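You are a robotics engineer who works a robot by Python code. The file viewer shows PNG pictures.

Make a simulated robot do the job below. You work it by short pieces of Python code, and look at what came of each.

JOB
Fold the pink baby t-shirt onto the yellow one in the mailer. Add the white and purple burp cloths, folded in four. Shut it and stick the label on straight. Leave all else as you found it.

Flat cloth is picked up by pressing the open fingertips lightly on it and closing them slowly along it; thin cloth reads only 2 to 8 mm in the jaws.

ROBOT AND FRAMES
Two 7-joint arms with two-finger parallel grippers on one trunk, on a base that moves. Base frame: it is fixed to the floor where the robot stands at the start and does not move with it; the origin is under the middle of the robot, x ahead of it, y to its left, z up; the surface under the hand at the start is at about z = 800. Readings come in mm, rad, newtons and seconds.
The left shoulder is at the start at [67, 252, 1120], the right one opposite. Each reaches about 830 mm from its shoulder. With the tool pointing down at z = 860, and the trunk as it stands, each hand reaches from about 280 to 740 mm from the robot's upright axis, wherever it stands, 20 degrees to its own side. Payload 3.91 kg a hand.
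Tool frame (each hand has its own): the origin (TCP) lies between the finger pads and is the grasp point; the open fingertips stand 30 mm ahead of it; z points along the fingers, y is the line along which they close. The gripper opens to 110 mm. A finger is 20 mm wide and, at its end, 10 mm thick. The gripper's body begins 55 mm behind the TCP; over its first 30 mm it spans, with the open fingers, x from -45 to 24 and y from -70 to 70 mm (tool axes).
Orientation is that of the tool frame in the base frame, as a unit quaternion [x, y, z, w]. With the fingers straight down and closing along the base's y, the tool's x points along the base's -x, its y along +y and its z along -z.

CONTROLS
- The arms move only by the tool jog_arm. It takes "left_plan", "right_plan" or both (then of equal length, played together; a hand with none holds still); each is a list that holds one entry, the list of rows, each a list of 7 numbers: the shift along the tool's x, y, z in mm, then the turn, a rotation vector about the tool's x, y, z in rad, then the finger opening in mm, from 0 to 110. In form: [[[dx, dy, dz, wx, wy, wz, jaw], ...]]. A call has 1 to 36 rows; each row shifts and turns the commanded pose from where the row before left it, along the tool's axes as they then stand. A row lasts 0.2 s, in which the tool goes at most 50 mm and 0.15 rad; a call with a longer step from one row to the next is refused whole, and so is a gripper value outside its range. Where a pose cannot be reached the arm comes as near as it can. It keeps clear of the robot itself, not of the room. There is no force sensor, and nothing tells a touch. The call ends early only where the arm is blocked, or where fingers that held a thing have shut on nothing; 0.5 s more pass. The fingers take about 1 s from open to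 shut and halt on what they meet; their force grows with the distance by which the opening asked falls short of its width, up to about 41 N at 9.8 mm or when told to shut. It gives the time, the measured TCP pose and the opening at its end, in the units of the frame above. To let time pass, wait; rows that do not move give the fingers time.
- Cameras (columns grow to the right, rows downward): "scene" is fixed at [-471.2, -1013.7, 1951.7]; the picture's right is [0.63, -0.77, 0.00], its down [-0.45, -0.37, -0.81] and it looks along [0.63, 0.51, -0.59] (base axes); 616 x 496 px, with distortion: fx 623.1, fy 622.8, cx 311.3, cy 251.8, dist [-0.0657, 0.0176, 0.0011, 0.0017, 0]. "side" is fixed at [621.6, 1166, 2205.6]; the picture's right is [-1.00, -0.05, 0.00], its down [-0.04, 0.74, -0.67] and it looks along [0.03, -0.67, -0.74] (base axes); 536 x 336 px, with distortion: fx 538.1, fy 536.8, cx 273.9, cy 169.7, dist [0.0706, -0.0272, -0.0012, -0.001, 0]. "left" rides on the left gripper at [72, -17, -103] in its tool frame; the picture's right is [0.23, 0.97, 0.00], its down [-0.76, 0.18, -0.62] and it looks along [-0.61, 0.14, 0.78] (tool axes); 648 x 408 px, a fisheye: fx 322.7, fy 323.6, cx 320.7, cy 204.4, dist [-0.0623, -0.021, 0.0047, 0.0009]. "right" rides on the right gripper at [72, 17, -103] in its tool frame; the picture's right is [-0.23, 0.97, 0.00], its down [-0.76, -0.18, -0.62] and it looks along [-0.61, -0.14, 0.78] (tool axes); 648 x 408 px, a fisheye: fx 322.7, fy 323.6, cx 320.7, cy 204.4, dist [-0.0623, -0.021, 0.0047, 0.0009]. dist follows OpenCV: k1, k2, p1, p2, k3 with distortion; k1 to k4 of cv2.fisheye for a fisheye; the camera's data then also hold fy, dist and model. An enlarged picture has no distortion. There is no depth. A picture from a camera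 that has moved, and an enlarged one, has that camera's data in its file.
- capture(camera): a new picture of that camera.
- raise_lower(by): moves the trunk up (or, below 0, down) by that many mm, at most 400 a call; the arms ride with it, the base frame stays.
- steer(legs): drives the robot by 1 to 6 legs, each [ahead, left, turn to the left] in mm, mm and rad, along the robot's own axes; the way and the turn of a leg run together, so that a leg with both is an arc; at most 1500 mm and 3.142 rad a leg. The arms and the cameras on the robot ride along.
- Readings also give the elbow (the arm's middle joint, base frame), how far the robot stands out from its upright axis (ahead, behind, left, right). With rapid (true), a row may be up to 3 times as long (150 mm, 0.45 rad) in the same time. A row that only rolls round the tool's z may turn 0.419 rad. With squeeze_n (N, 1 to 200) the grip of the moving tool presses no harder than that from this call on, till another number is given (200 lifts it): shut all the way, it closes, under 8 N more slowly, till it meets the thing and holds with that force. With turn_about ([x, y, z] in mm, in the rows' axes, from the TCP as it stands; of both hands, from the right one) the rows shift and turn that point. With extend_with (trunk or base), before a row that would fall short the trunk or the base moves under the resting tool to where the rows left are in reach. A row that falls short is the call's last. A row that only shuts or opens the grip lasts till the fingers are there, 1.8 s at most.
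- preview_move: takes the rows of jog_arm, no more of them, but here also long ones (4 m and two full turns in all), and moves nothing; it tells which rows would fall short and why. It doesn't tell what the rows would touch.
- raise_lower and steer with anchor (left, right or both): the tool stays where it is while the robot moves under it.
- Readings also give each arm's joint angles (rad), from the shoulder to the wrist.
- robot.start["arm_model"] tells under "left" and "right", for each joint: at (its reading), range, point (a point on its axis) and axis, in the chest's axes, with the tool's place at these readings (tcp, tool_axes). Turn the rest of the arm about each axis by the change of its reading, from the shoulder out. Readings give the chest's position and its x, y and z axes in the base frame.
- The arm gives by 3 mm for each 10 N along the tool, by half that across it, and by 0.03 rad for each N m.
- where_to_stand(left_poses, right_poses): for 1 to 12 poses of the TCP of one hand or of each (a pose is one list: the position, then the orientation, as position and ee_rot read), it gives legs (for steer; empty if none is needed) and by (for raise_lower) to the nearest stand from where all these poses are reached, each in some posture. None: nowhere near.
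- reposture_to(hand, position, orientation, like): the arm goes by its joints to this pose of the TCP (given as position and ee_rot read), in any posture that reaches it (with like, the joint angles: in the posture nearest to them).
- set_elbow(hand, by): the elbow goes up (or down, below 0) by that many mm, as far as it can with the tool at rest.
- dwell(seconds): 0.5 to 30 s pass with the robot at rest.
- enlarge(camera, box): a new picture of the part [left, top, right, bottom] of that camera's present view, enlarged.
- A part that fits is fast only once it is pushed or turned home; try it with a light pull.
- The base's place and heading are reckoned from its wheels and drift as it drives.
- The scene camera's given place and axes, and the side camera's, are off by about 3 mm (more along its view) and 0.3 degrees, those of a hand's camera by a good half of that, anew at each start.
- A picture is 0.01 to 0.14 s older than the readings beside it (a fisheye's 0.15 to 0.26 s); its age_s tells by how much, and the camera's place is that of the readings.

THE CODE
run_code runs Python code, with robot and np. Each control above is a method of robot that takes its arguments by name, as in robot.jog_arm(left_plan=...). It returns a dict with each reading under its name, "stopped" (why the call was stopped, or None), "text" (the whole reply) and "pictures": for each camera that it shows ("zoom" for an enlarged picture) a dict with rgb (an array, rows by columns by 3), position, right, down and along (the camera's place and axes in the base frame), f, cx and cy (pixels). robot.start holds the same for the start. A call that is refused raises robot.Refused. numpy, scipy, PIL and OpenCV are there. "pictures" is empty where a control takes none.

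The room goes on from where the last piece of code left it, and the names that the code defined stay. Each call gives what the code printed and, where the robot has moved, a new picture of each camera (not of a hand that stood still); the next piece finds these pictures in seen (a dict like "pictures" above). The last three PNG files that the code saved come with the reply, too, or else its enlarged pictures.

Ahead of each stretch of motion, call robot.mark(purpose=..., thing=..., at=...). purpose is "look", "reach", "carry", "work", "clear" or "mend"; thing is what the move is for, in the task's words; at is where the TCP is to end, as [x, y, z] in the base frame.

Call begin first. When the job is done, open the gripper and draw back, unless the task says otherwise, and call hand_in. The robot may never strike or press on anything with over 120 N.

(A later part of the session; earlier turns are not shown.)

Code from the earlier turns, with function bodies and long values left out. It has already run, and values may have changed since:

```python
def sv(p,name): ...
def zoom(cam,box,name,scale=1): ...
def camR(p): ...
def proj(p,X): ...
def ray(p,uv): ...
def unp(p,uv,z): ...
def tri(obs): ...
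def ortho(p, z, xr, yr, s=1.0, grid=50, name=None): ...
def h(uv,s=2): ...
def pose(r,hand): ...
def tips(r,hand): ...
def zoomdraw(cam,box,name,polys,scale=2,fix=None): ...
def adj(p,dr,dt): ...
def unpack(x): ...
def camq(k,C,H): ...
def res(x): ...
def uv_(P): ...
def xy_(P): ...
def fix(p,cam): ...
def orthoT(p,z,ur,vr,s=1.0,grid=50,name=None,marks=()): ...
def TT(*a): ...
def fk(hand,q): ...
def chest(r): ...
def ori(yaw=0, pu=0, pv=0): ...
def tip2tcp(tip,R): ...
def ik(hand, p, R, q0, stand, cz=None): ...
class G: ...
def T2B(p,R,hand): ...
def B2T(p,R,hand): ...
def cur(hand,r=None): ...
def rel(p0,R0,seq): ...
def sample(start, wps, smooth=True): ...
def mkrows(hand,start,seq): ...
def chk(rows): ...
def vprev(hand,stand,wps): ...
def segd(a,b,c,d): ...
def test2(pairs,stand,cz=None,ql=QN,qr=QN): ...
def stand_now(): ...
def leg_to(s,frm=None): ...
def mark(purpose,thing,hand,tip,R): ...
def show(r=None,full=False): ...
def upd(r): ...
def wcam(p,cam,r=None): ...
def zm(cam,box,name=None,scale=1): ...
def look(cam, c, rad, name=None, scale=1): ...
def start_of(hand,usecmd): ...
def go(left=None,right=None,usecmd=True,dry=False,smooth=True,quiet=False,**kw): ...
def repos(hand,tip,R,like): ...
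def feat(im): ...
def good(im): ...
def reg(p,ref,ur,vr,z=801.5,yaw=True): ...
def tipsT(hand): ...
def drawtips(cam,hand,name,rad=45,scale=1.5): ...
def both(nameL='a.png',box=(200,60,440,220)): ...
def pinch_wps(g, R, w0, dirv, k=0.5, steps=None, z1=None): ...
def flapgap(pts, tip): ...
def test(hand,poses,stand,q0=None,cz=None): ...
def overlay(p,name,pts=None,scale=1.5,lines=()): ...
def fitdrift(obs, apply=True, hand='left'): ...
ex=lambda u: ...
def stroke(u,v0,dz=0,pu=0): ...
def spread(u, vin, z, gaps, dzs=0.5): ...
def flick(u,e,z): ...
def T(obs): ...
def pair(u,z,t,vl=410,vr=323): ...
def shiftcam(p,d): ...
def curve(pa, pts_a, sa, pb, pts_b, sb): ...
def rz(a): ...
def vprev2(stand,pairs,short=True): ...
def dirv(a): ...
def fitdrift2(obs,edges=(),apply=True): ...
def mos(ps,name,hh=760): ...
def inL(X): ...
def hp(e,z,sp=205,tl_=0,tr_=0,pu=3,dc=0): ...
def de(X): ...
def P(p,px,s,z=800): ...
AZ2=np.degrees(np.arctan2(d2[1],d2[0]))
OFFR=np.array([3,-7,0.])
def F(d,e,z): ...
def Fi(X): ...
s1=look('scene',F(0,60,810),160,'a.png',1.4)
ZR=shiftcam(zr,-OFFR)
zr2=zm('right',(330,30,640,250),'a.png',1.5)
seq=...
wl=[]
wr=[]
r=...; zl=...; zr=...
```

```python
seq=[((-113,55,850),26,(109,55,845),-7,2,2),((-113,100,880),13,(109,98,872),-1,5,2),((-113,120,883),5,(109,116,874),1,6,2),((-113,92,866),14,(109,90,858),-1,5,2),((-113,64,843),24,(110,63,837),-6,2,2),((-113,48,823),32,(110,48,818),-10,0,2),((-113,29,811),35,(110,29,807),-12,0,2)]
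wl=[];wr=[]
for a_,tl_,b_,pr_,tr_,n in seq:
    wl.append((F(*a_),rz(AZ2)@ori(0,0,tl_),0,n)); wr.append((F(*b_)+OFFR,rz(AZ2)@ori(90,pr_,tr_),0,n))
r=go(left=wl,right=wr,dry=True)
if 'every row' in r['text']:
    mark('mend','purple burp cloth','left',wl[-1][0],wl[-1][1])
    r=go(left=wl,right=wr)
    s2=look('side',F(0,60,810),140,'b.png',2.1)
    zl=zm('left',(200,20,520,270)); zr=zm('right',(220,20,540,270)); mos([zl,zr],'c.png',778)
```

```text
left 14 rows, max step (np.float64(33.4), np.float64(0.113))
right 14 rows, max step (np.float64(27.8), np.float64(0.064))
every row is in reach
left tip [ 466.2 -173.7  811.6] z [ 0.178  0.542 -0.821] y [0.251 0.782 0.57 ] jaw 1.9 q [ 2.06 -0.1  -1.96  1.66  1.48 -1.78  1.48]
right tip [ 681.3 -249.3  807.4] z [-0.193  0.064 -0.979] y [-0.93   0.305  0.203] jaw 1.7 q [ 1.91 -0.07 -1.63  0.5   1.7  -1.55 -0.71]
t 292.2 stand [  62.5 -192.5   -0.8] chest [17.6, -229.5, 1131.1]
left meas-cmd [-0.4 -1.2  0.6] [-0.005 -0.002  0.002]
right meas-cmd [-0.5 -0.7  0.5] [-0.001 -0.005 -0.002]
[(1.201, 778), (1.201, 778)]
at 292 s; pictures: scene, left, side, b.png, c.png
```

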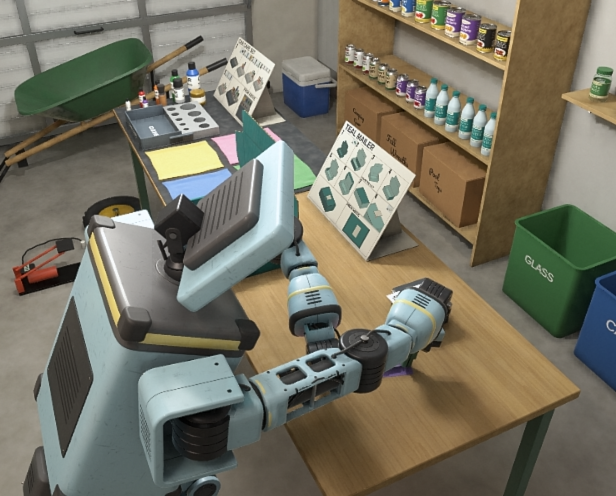

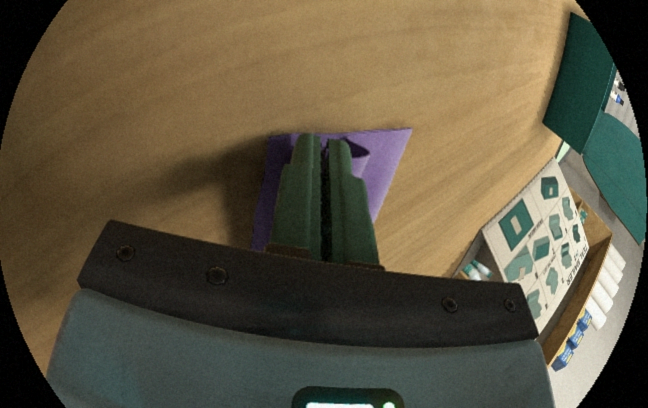

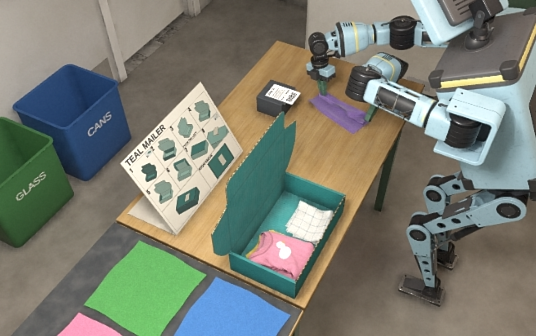

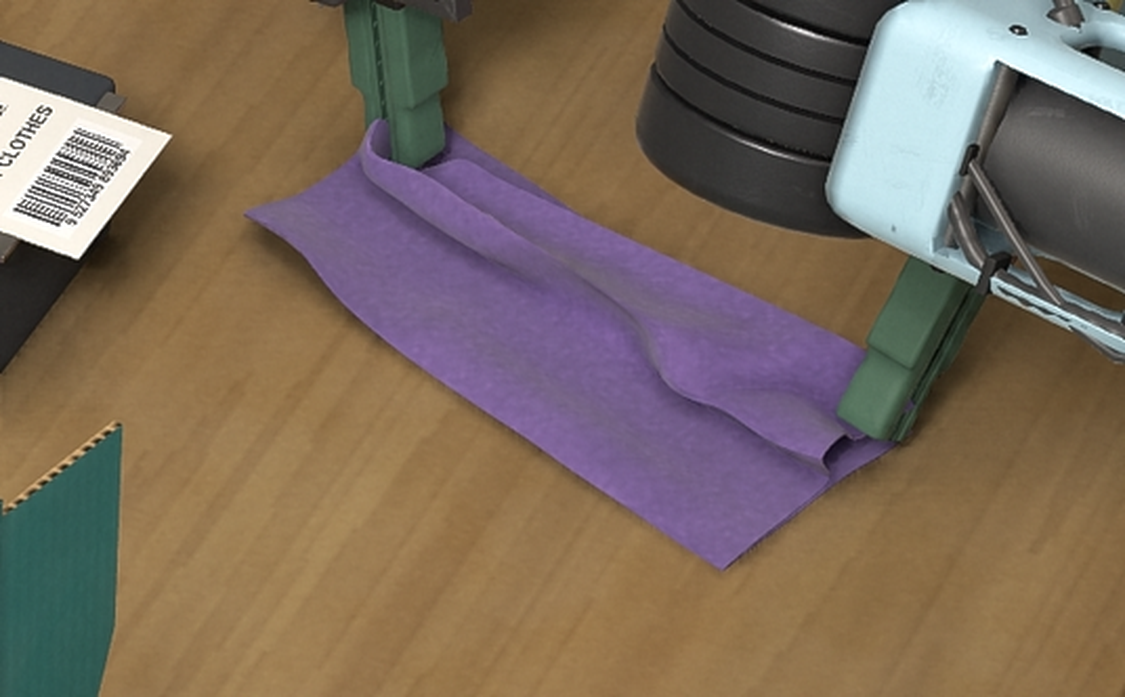

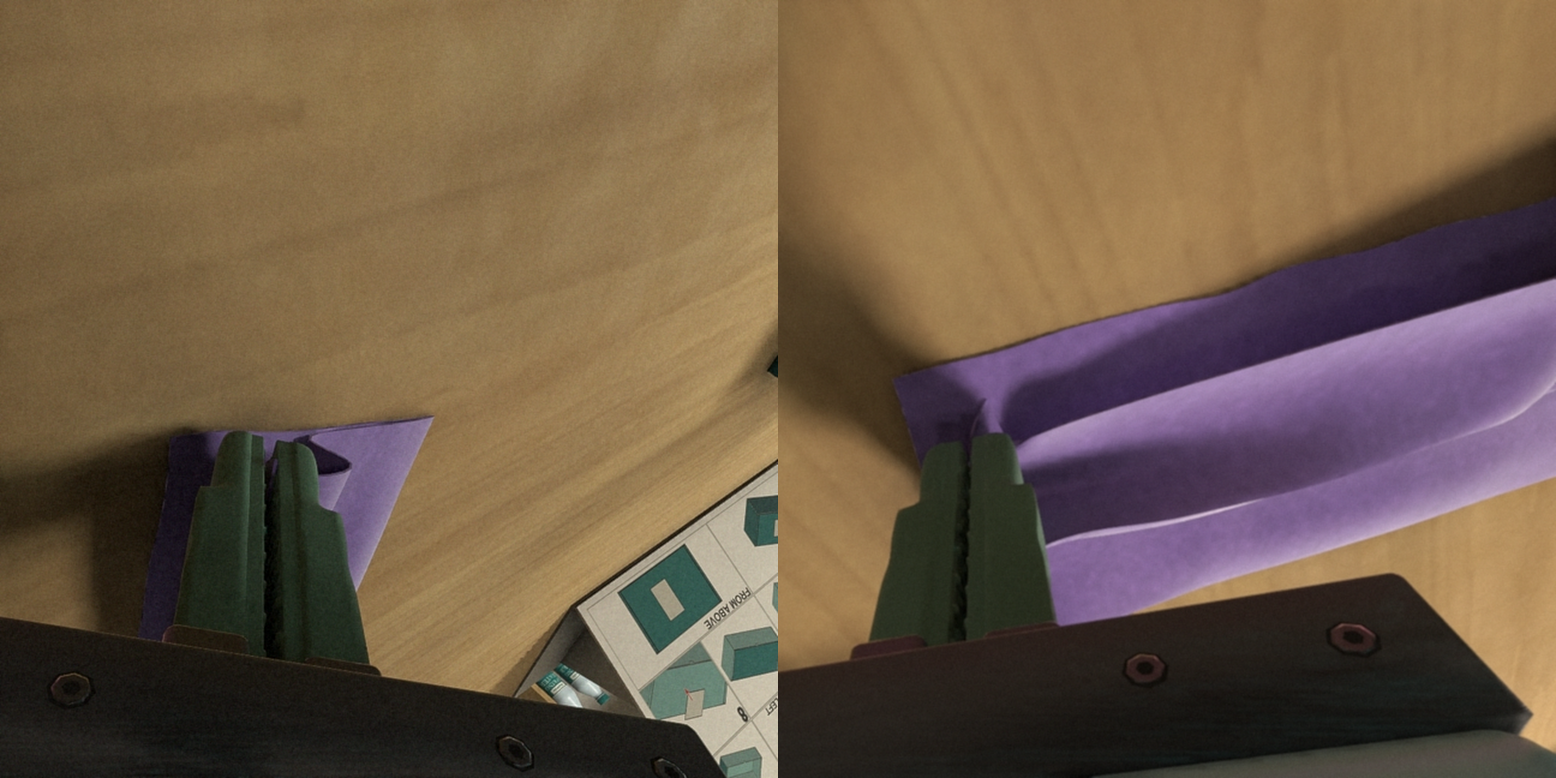

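```python
ZR=shiftcam(zr,-OFFR)
print('fold line',[Fi(P(s2,x,2.1,803))[:2] for x in [(245,213),(300,252),(345,305),(420,365),(520,435),(620,500),(722,570)]])
print('D',Fi(P(zl,(171,437),1.201)),'fold corner',Fi(P(zl,(433,417),1.201,802)),Fi(uv_(tri([(zl,h((433,417),1.201)),(s2,h((722,570),2.1))])[0])))
print('B',Fi(P(ZR,(117,378),1.201)),'free edge',[Fi(P(ZR,x,1.201))[:2] for x in [(300,322),(450,292),(600,250),(750,207)]])
for a_,b_ in [((300,440),(830,478)),((350,467),(822,459)),((330,480),(840,434))]:
    X,res=tri([(zl,h(a_,1.201)),(s2,h(b_,2.1))]); print(Fi(uv_(X)),res)
zl2=zm('left',(300,105,420,185),'a.png',1.5)
s3=look('side',F(-110,60,808),45,'b.png',2.1); s4=look('side',F(105,60,808),55,'c.png',2.1)
```

```text
fold line [array([133.1,  94.3]), array([103.4,  95.6]), array([ 71.4, 105.3]), array([ 29.8, 109.8]), array([-20.8, 111.6]), array([-68.5, 111.4]), array([-117.3,  112.6])]
D [-118.2    5.3  800. ] fold corner [-117.4  108.5  802. ] [-116.2  110.8  800.7]
B [123.4  -0.4 800. ] free edge [array([73.5, -0.4]), array([31.8,  3.6]), array([-11.1,   4.7]), array([-54.9,   5.5])]
[-113.6   48.   802.1] [0.6 0.6]
[-113.2   55.6  817. ] [0.2 0.2]
[-112.3   44.8  820.9] [0.3 0.3]
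at 292 s; pictures: a.png, b.png, c.png
```

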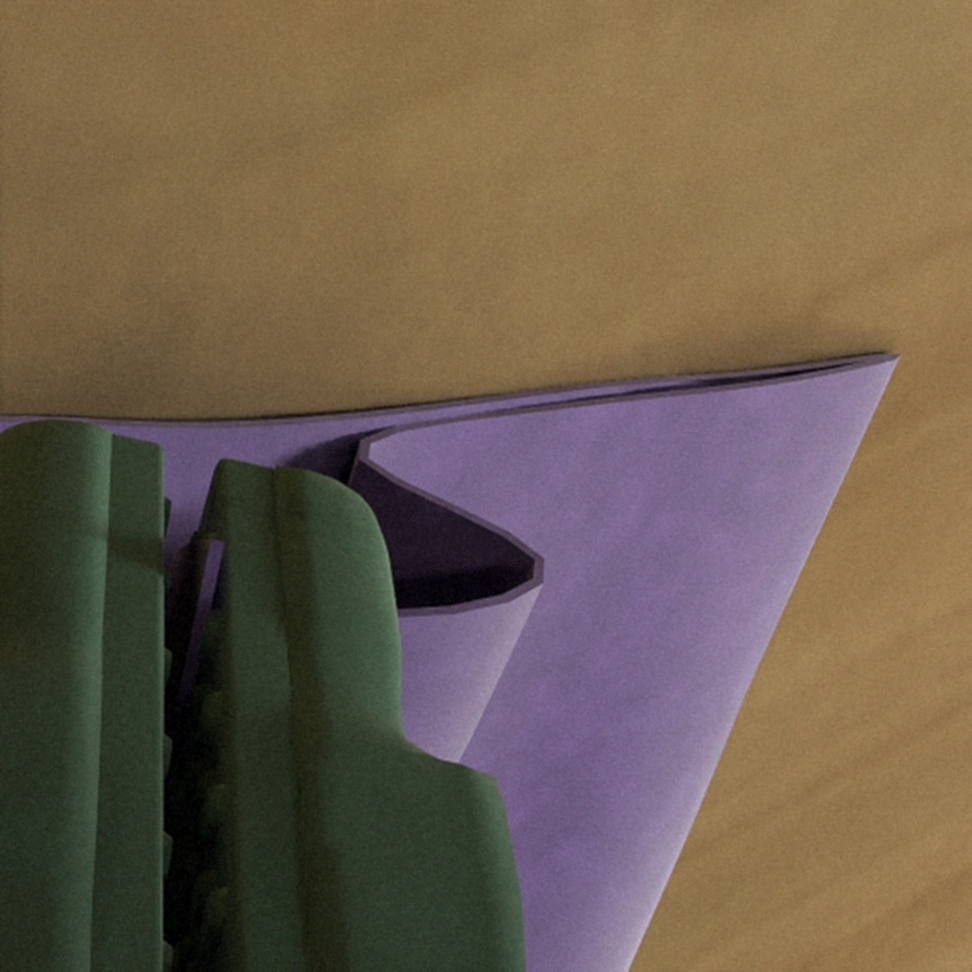

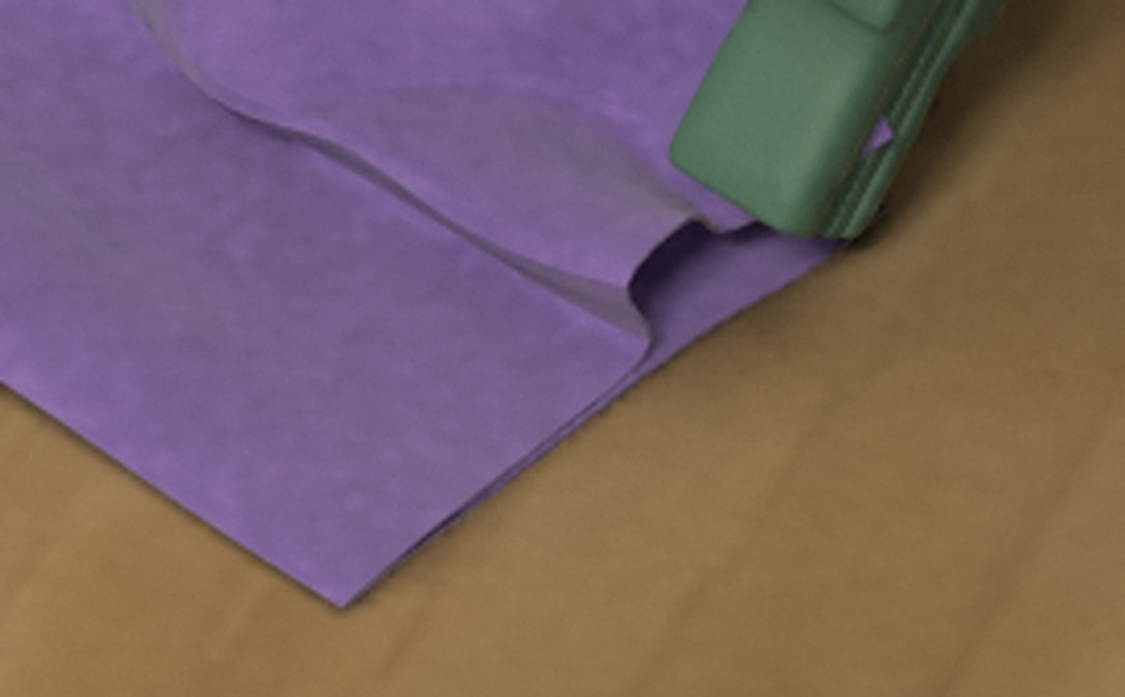

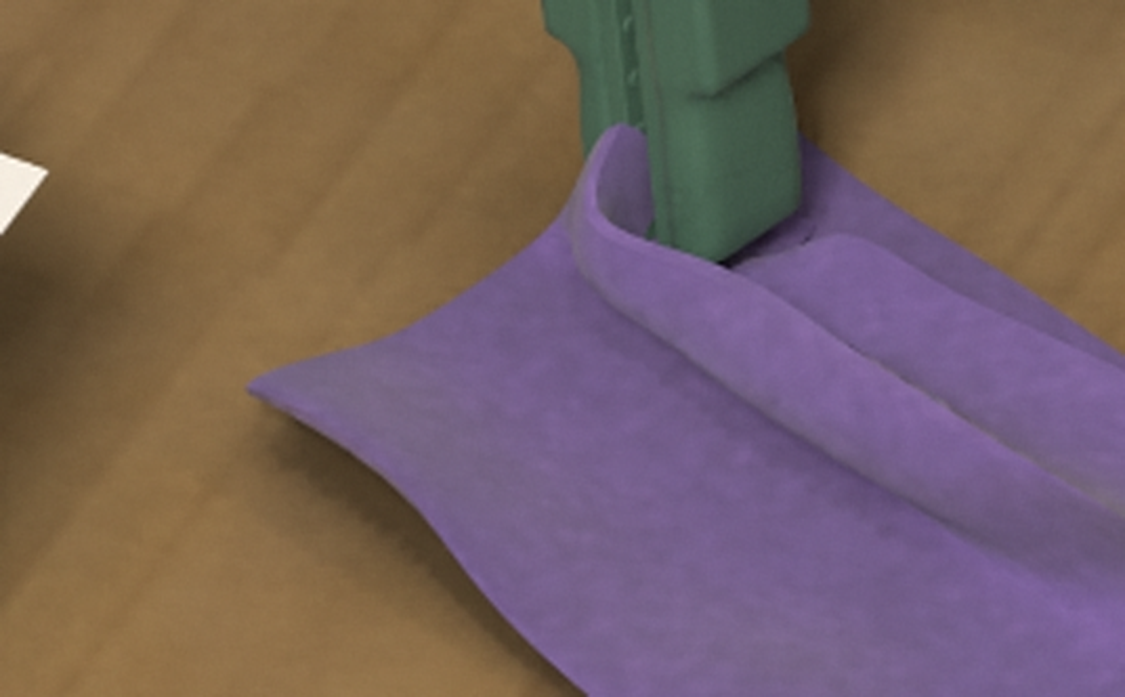

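```python
def foldwps(seq):
    wl=[];wr=[]
    for a_,tl_,b_,pr_,tr_,n in seq:
        wl.append((F(*a_),rz(AZ2)@ori(0,0,tl_),0,n)); wr.append((F(*b_)+OFFR,rz(AZ2)@ori(90,pr_,tr_),0,n))
    return wl,wr
wl,wr=foldwps([((-113,62,868),22,(108,60,860),-5,3,3),((-113,108,928),6,(107,102,918),1,6,3),((-113,127,955),0,(106,118,945),3,7,2)])
r=go(left=wl,right=wr,dry=True)
if 'every row' in r['text']:
    mark('mend','purple burp cloth','left',wl[-1][0],wl[-1][1])
    r=go(left=wl,right=wr)
    s2=look('side',F(0,70,860),150,'b.png',2.1)
    zl=zm('left',(160,10,440,230)); zr=zm('right',(180,0,600,260)); mos([zl,zr],'c.png',778)
```

```text
left 8 rows, max step (np.float64(29.1), np.float64(0.093))
right 8 rows, max step (np.float64(25.2), np.float64(0.044))
every row is in reach
left tip [496.9 -79.7 955.4] z [ 0.004  0.    -1.   ] y [0.311 0.95  0.001] jaw 1.9 q [ 2.24  0.61 -1.6   2.01  1.73 -1.57  1.1 ]
right tip [ 705.3 -163.5  945.2] z [ 0.084  0.096 -0.992] y [-0.948  0.314 -0.05 ] jaw 1.7 q [ 2.15 -0.12 -1.59  0.7   1.66 -1.49 -0.46]
t 294.3 stand [  62.4 -192.5   -0.8] chest [17.6, -229.9, 1129.6]
left meas-cmd [-0.2 -0.5  0.4] [ 0.    -0.004 -0.001]
right meas-cmd [-0.  -0.7  0.3] [-0.004  0.003  0.001]
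[(1.201, 778), (1.201, 778)]
at 295 s; pictures: scene, right, left, side, b.png, c.png
```

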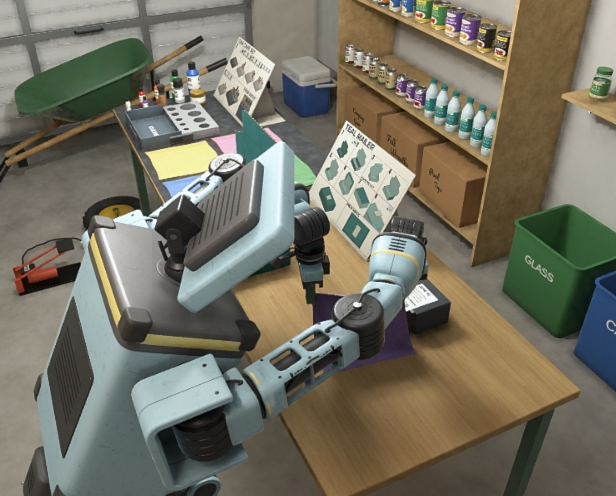

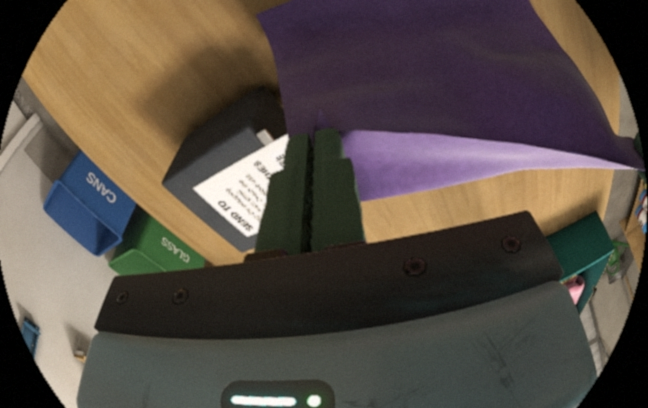

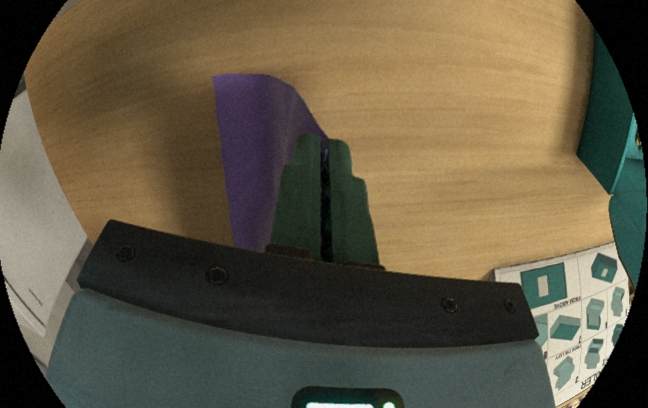

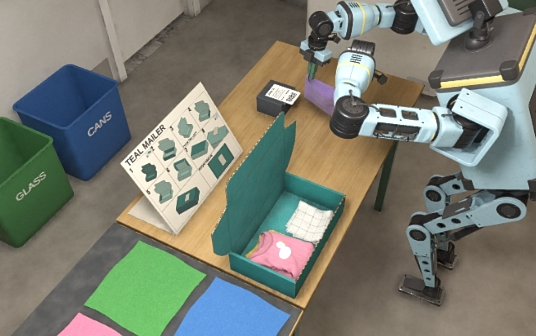

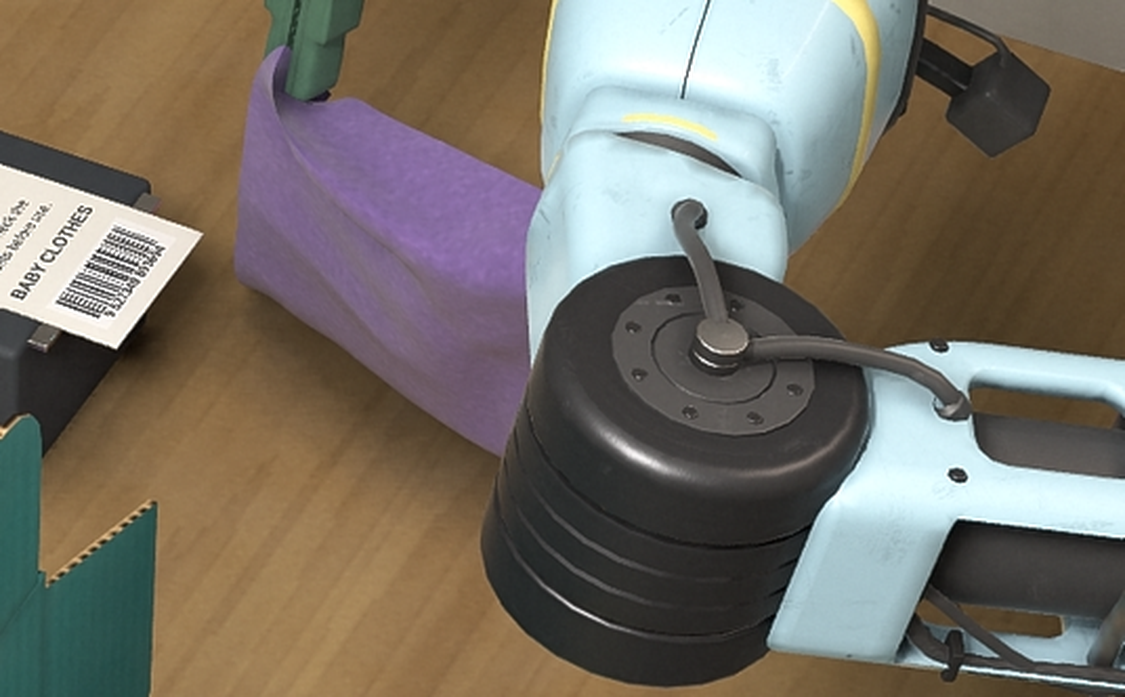

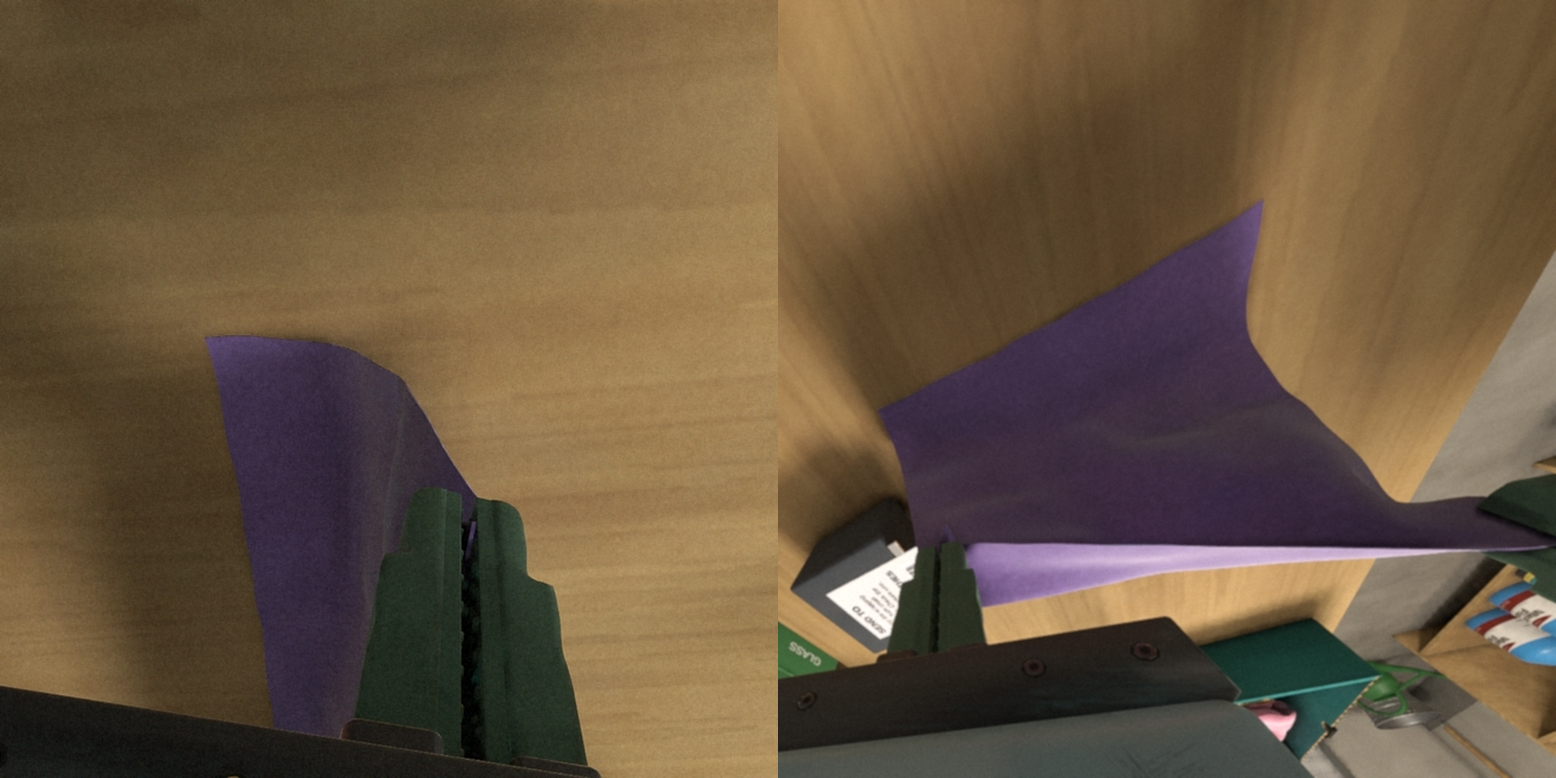

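```python
ZR=shiftcam(zr,-OFFR)
s1=look('scene',F(0,60,810),160,'a.png',1.4)
print('D',Fi(P(zl,(206,337),1.201)),Fi(P(ZR,(486,199),1.201)),'B',Fi(P(ZR,(101,411),1.201)))
print('free',[Fi(P(zl,x,1.201))[:2] for x in [(228,440),(252,580),(274,725)]])
print('kink',Fi(uv_(tri([(zl,h((402,378),1.201)),(ZR,h((510,390),1.201))])[0])),Fi(uv_(tri([(zl,h((345,348),1.201)),(ZR,h((472,338),1.201))])[0])))
```

```text
D [-90.1  27.1 800. ] [-88.1  25.4 800. ] B [150.9  67.7 800. ]
free [array([-47.9,  36.5]), array([25.8, 49.8]), array([131.5,  67.2])]
kink [-107.9  107.2  847.6] [-101.5   83.3  809.5]
at 295 s; pictures: a.png
```

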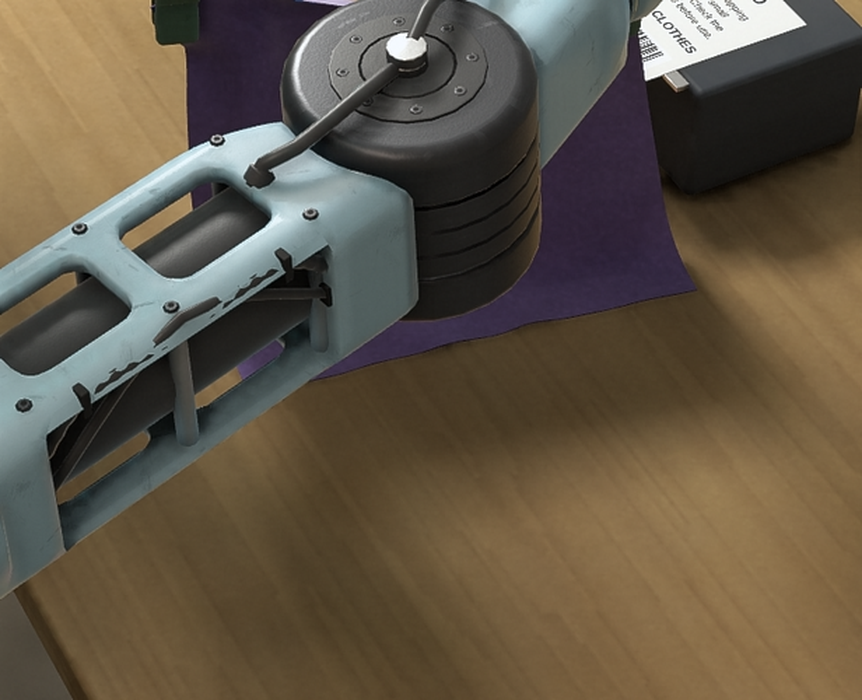

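```python
AZ2=-24; d2=dirv(AZ2); e2=dirv(AZ2+90); M=np.array([535,-195,0.])-60*e2
print(Fi(cur('left')[0]),Fi(cur('right')[0]-OFFR))
seq=[((-116,130,1010),0,(102,125,985),3,6,3),((-112,40,1034),0,(106,35,996),0,3,3),((-112,-28,1030),0,(106,-36,990),0,0,3),((-112,-26,1008),0,(106,-34,968),0,0,2),((-112,5,970),-6,(106,-2,935),0,2,2),((-112,60,935),-12,(106,50,905),0,4,2),((-112,112,912),-14,(106,98,887),0,6,2),((-112,148,900),-14,(106,133,878),0,7,2)]
wl,wr=foldwps(seq)
print([np.linalg.norm(a_[0]-b_[0]+OFFR).round() for a_,b_ in zip(wl,wr)], wr[-1][0], wl[2][0])
r=go(left=wl,right=wr,dry=True)
if 'every row' in r['text']:
    mark('mend','purple burp cloth','left',wl[-1][0],wl[-1][1])
    r=go(left=wl,right=wr)
    s1=look('scene',F(0,60,810),170,'a.png',1.4)
    zl=zm('left',(130,10,410,250)); zr=zm('right',(180,0,630,260)); mos([zl,zr],'c.png',778)
```

```text
[-81.7 149.8 955.4] [137.2 163.2 945.2]
[np.float64(219.0), np.float64(221.0), np.float64(222.0), np.float64(222.0), np.float64(221.0), np.float64(220.0), np.float64(220.0), np.float64(220.0)] [ 664.5276 -178.4253  878.    ] [ 396.8901 -229.8375 1030.    ]
left 19 rows, max step (np.float64(37.3), np.float64(0.052))
right 19 rows, max step (np.float64(33.9), np.float64(0.035))
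every row is in reach
left tip [468.5 -69.9 899.8] z [-0.102 -0.224 -0.969] y [ 0.394  0.885 -0.246] jaw 1.9 q [ 2.08  0.8  -1.61  2.11  1.72 -1.35  0.89]
right tip [ 664.4 -179.7  877.8] z [ 0.045  0.109 -0.993] y [-0.914  0.406  0.003] jaw 1.7 q [ 2.05  0.06 -1.62  1.05  1.6  -1.4  -0.18]
t 298.9 stand [  62.5 -192.5   -0.8] chest [17.7, -229.9, 1129.7]
left meas-cmd [ 0.1 -0.8 -0.2] [-0.003  0.004 -0.001]
right meas-cmd [ 0.  -1.2 -0.2] [-0.002  0.004  0.   ]
[(1.201, 778), (1.201, 778)]
at 299 s; pictures: scene, right, left, side, a.png, c.png
```

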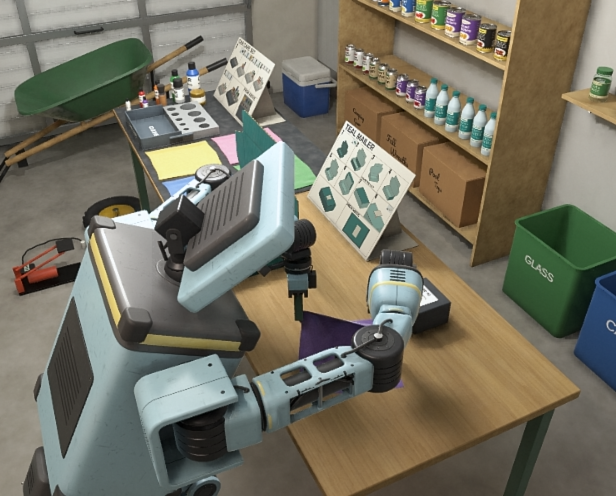

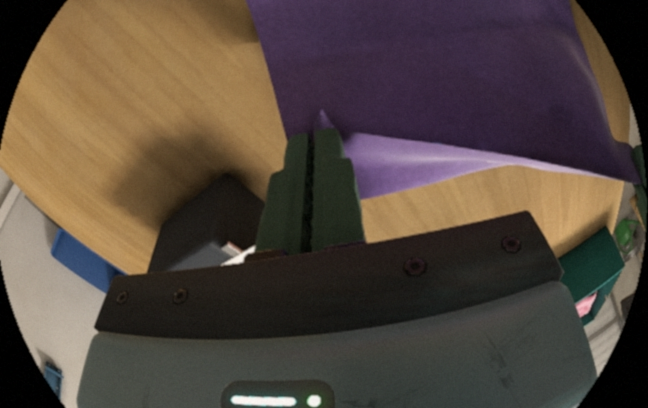

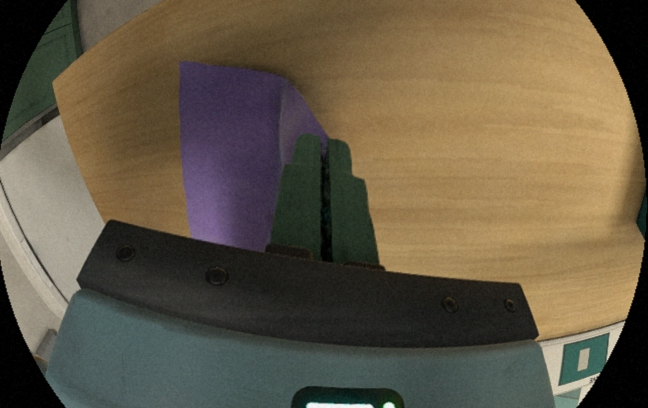

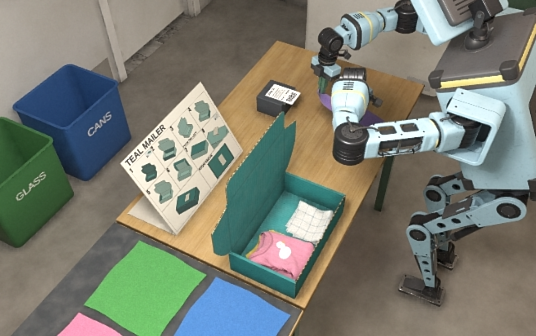

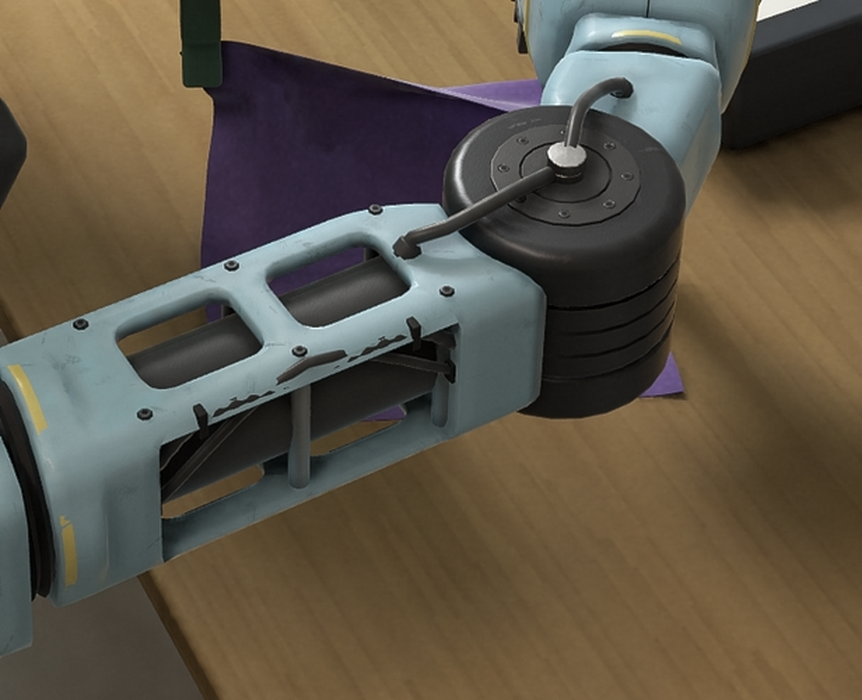

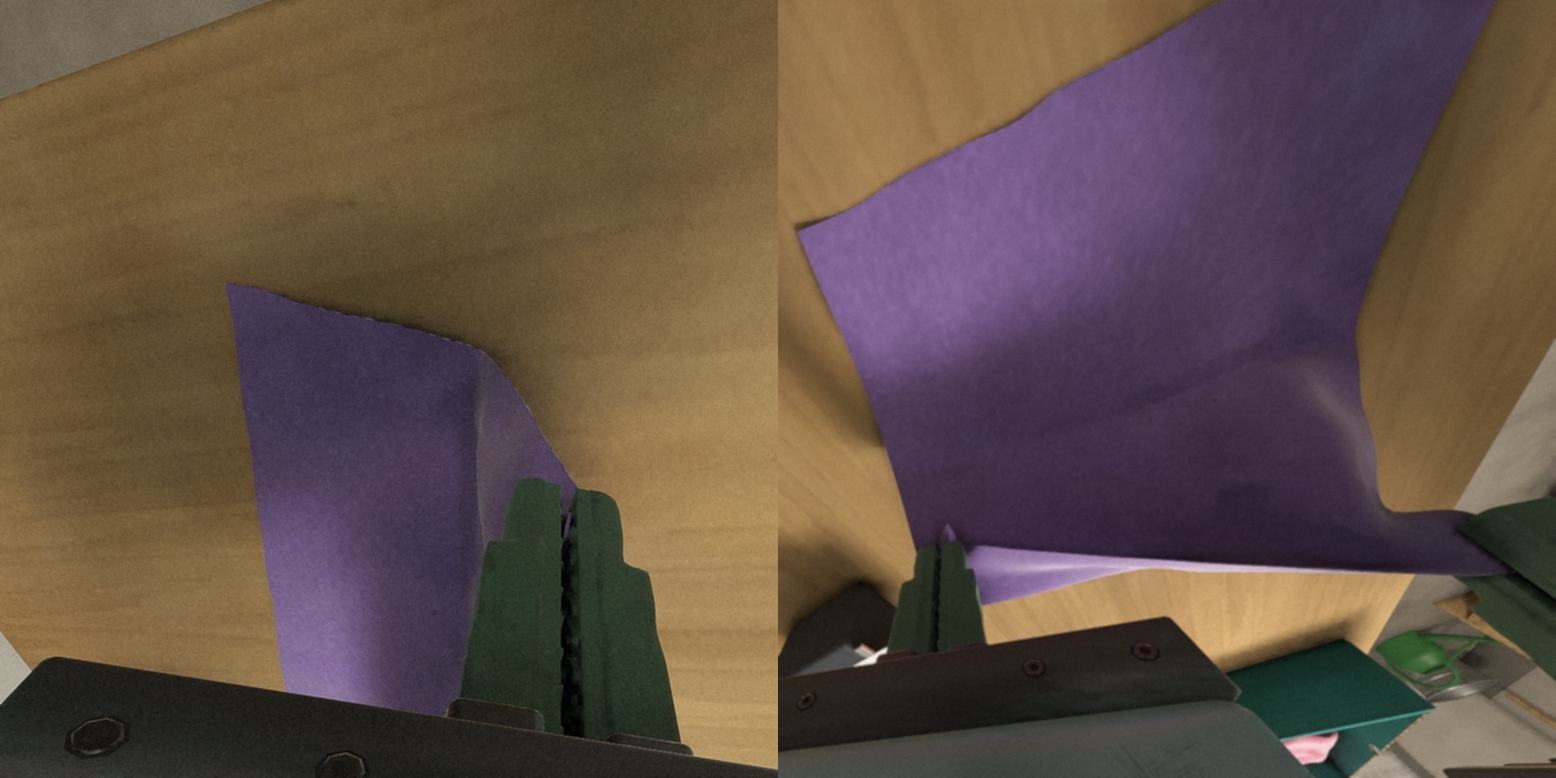

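```python
ZR=shiftcam(zr,-OFFR)
Dp=P(zl,(226,284),1.201); Bs=P(s1,(683,394),1.4,802)
print('D',Fi(Dp),'B',Fi(Bs),Fi(P(ZR,(20,232),1.201,802)))
print('free',[Fi(P(zl,x,1.201))[:2] for x in [(245,420),(264,550),(287,692)]],'side',[Fi(P(zl,x,1.201))[:2] for x in [(330,310),(420,331),(480,349)]])
M=(Dp+Bs)/2; M[2]=0; d2=(Bs-Dp)*[1,1,0]; print(np.linalg.norm(d2)); d2/=np.linalg.norm(d2); AZ2=np.degrees(np.arctan2(d2[1],d2[0])); e2=dirv(AZ2+90); print(M,AZ2)
print(Fi(cur('left')[0]),Fi(cur('right')[0]-OFFR))
```

```text
D [-107.  -10.  800.] B [137.2   4.5 802. ] [138.4   6.  802. ]
free [array([-54.2,  -6.2]), array([10.9, -1. ]), array([106.6,   8. ])] side [array([-109.7,   32.5]), array([-112.5,   68.2]), array([-113. ,   91.6])]
244.6122636228212
[ 523.3107 -258.481     0.    ] -20.620868123421133
[-117.7  157.2  899.8] [ 99.  129.  877.8]
at 299 s; pictures: none, as the robot has not moved
```

```python
seq=[((-116,146,881),-4,(102,130,862),0,6,2),((-114,112,868),8,(106,106,846),-1,4,2),((-114,75,847),20,(108,75,827),-5,2,2),((-114,46,825),30,(109,50,813),-9,0,2),((-114,27,811),35,(109,31,807),-12,0,3)]
wl,wr=foldwps(seq)
r=go(left=wl,right=wr,dry=True)
if 'every row' in r['text']:
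    mark('work','purple burp cloth','left',wl[-1][0],wl[-1][1])
    r=go(left=wl,right=wr)
    s2=look('side',F(0,60,810),140,'b.png',2.1)
    zl=zm('left',(200,20,520,270)); zr=zm('right',(220,20,540,270)); mos([zl,zr],'c.png',778)
```

```text
left 11 rows, max step (np.float64(24.4), np.float64(0.105))
right 11 rows, max step (np.float64(17.9), np.float64(0.039))
every row is in reach
left tip [ 426.3 -193.8  811.5] z [ 0.198  0.536 -0.821] y [0.287 0.769 0.571] jaw 1.9 q [ 2.05 -0.18 -1.96  1.72  1.5  -1.8   1.56]
right tip [ 639.3 -276.1  806.8] z [-0.192  0.073 -0.979] y [-0.917  0.343  0.205] jaw 1.7 q [ 1.93  0.21 -1.67  1.03  1.72 -1.48 -0.42]
t 301.7 stand [  62.4 -192.5   -0.8] chest [17.5, -229.5, 1130.9]
left meas-cmd [ 0.3 -0.7  0.5] [-0.002  0.002  0.004]
right meas-cmd [-0.  -1.3 -0.1] [ 0.001 -0.003  0.002]
[(1.201, 778), (1.201, 778)]
at 302 s; pictures: scene, right, left, side, b.png, c.png
```

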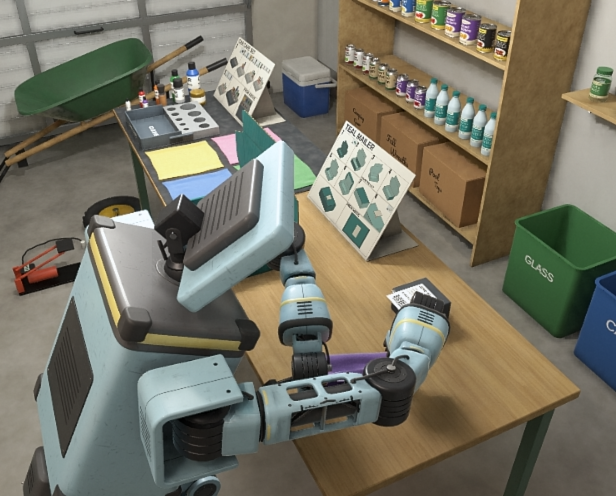

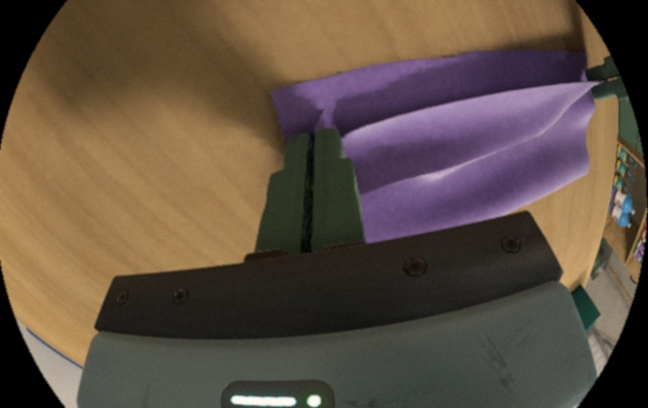

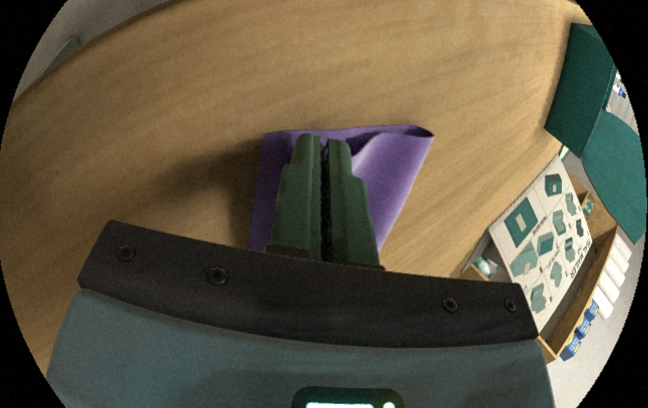

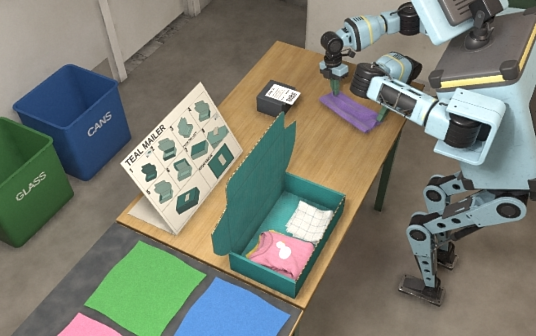

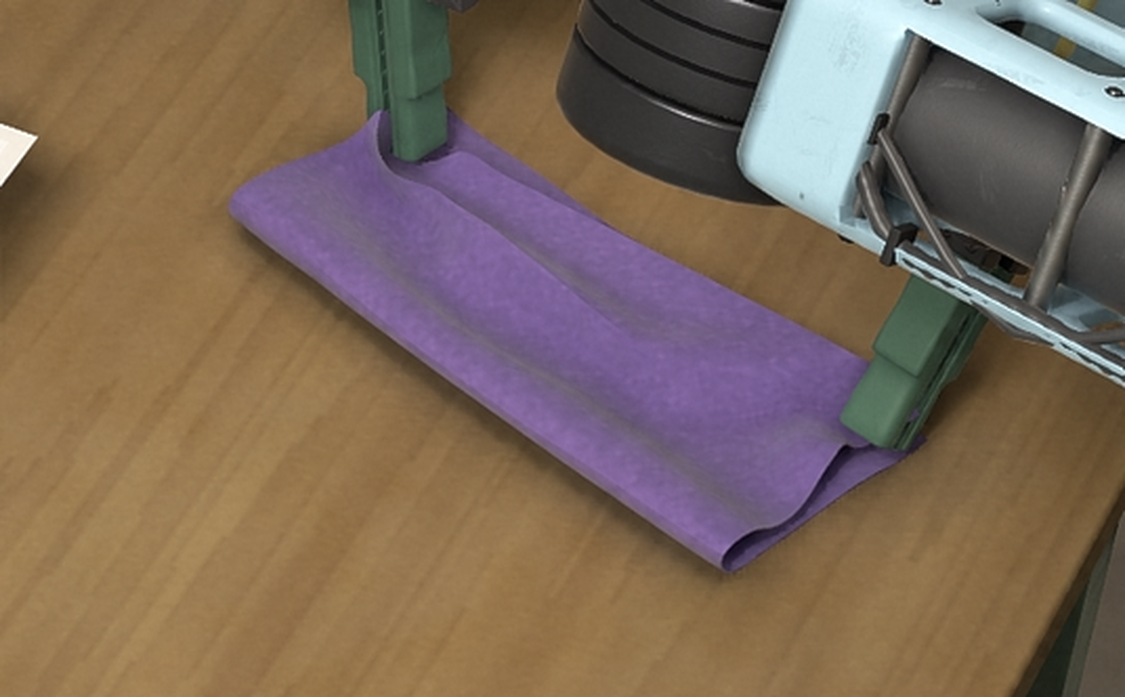

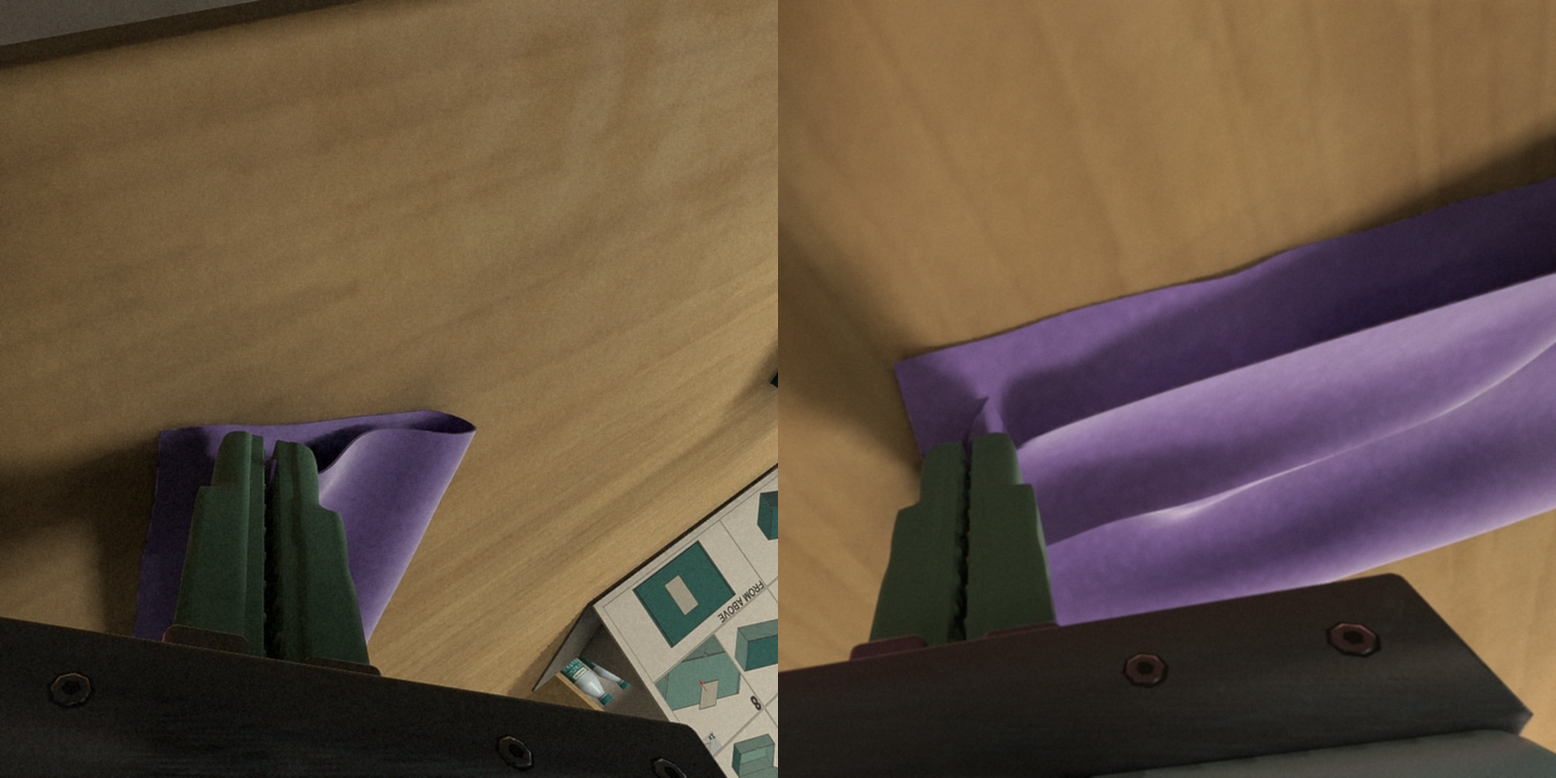

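```python
ZR=shiftcam(zr,-OFFR)
print('D',Fi(P(zl,(160,431),1.201)),'B',Fi(P(ZR,(116,363),1.201,801)),'free',[Fi(P(ZR,x,1.201))[:2] for x in [(300,306),(450,274),(600,226),(750,188)]])
for a_,b_ in [((475,430),(722,560)),((435,428),(752,531)),((360,432),(790,516)),((325,470),(845,447))]:
    X,res=tri([(zl,h(a_,1.201)),(s2,h(b_,2.1))]); print(Fi(uv_(X)),res)
print('fold line',[Fi(P(s2,x,2.1,805))[:2] for x in [(230,210),(350,312),(480,405),(620,500),(722,567)]])
print('C tip',Fi(P(ZR,(209,396),1.201,803)))
```

```text
D [-121.1    0.9  800. ] B [122.4  -2.8 801. ] free [array([73.3, -2.8]), array([32.6,  0.4]), array([-8.9, -0.2]), array([-51.8,   1.7])]
[-120.3  114.2  814.7] [0.8 0.8]
[-119.1   95.1  812.9] [1.5 1.5]
[-115.8   70.4  803.3] [0.6 0.6]
[-114.6   43.1  818.4] [0.7 0.7]
fold line [array([131.2, 103.6]), array([ 61.9, 110.7]), array([ -4.1, 111.5]), array([-71. , 110.4]), array([-117.7,  108.8])]
C tip [101.6  11.6 803. ]
at 302 s; pictures: none, as the robot has not moved
```

```python
tL0,RL0,_=start_of('left',True); tR0,RR0,_=start_of('right',True)
RL5=rz(AZ2)@ori(-90,0,-7); RR5=rz(AZ2)@ori(90,0,4)
wl=[(tL0+[0,0,3],RL0,16,2),(tL0+[0,0,3],RL0,16,1),(tL0+[0,0,3]-35*RL0[:,2],RL0,20,2),(F(-85,55,880),rz(AZ2)@ori(-35,0,12),36,5),(F(0,104,868),RL5,52,8)]
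wr=[(tR0+[0,0,1],RR0,20,2),(tR0+[0,0,1],RR0,20,1),(tR0+[0,0,1]-35*RR0[:,2],RR0,24,2),(F(80,10,875)+OFFR,rz(AZ2)@ori(90,-5,3),40,5),(F(0,4,868)+OFFR,RR5,52,8)]
r=go(left=wl,right=wr,dry=True)
if 'every row' in r['text']:
    mark('clear','purple burp cloth','left',wl[2][0],wl[2][1])
    r=go(left=wl[:3],right=wr[:3],quiet=True)
    mark('reach','purple burp cloth','left',F(0,100,800),RL5)
    r=go(left=wl[3:],right=wr[3:])
    s2=look('side',F(0,60,810),140,'b.png',2.1)
    zl=zm('left',(120,0,520,250)); zr=zm('right',(120,0,520,250)); mos([zl,zr],'c.png',778)
```

```text
left 18 rows, max step (np.float64(19.7), np.float64(0.145))
right 18 rows, max step (np.float64(20.0), np.float64(0.027))
every row is in reach
left tip [ 559.5 -161.4  867.8] z [-0.043 -0.115 -0.992] y [ 0.935 -0.355  0.   ] jaw 51.8 q [ 2.04  0.38 -1.66  1.64  1.62 -1.38 -0.67]
right tip [ 527.1 -263.   868. ] z [ 0.022  0.062 -0.998] y [-0.935  0.354  0.002] jaw 51.6 q [ 2.06  0.46 -1.68  1.84  1.54 -1.4   0.17]
t 306.6 stand [  62.4 -192.5   -0.8] chest [17.1, -229.5, 1131.7]
left meas-cmd [-0.4 -0.2 -0.2] [-0.001  0.    -0.003]
right meas-cmd [-0.5 -1.1 -0. ] [-0.004  0.003 -0.002]
[(1.201, 778), (1.201, 778)]
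at 307 s; pictures: scene, right, left, side, b.png, c.png
```

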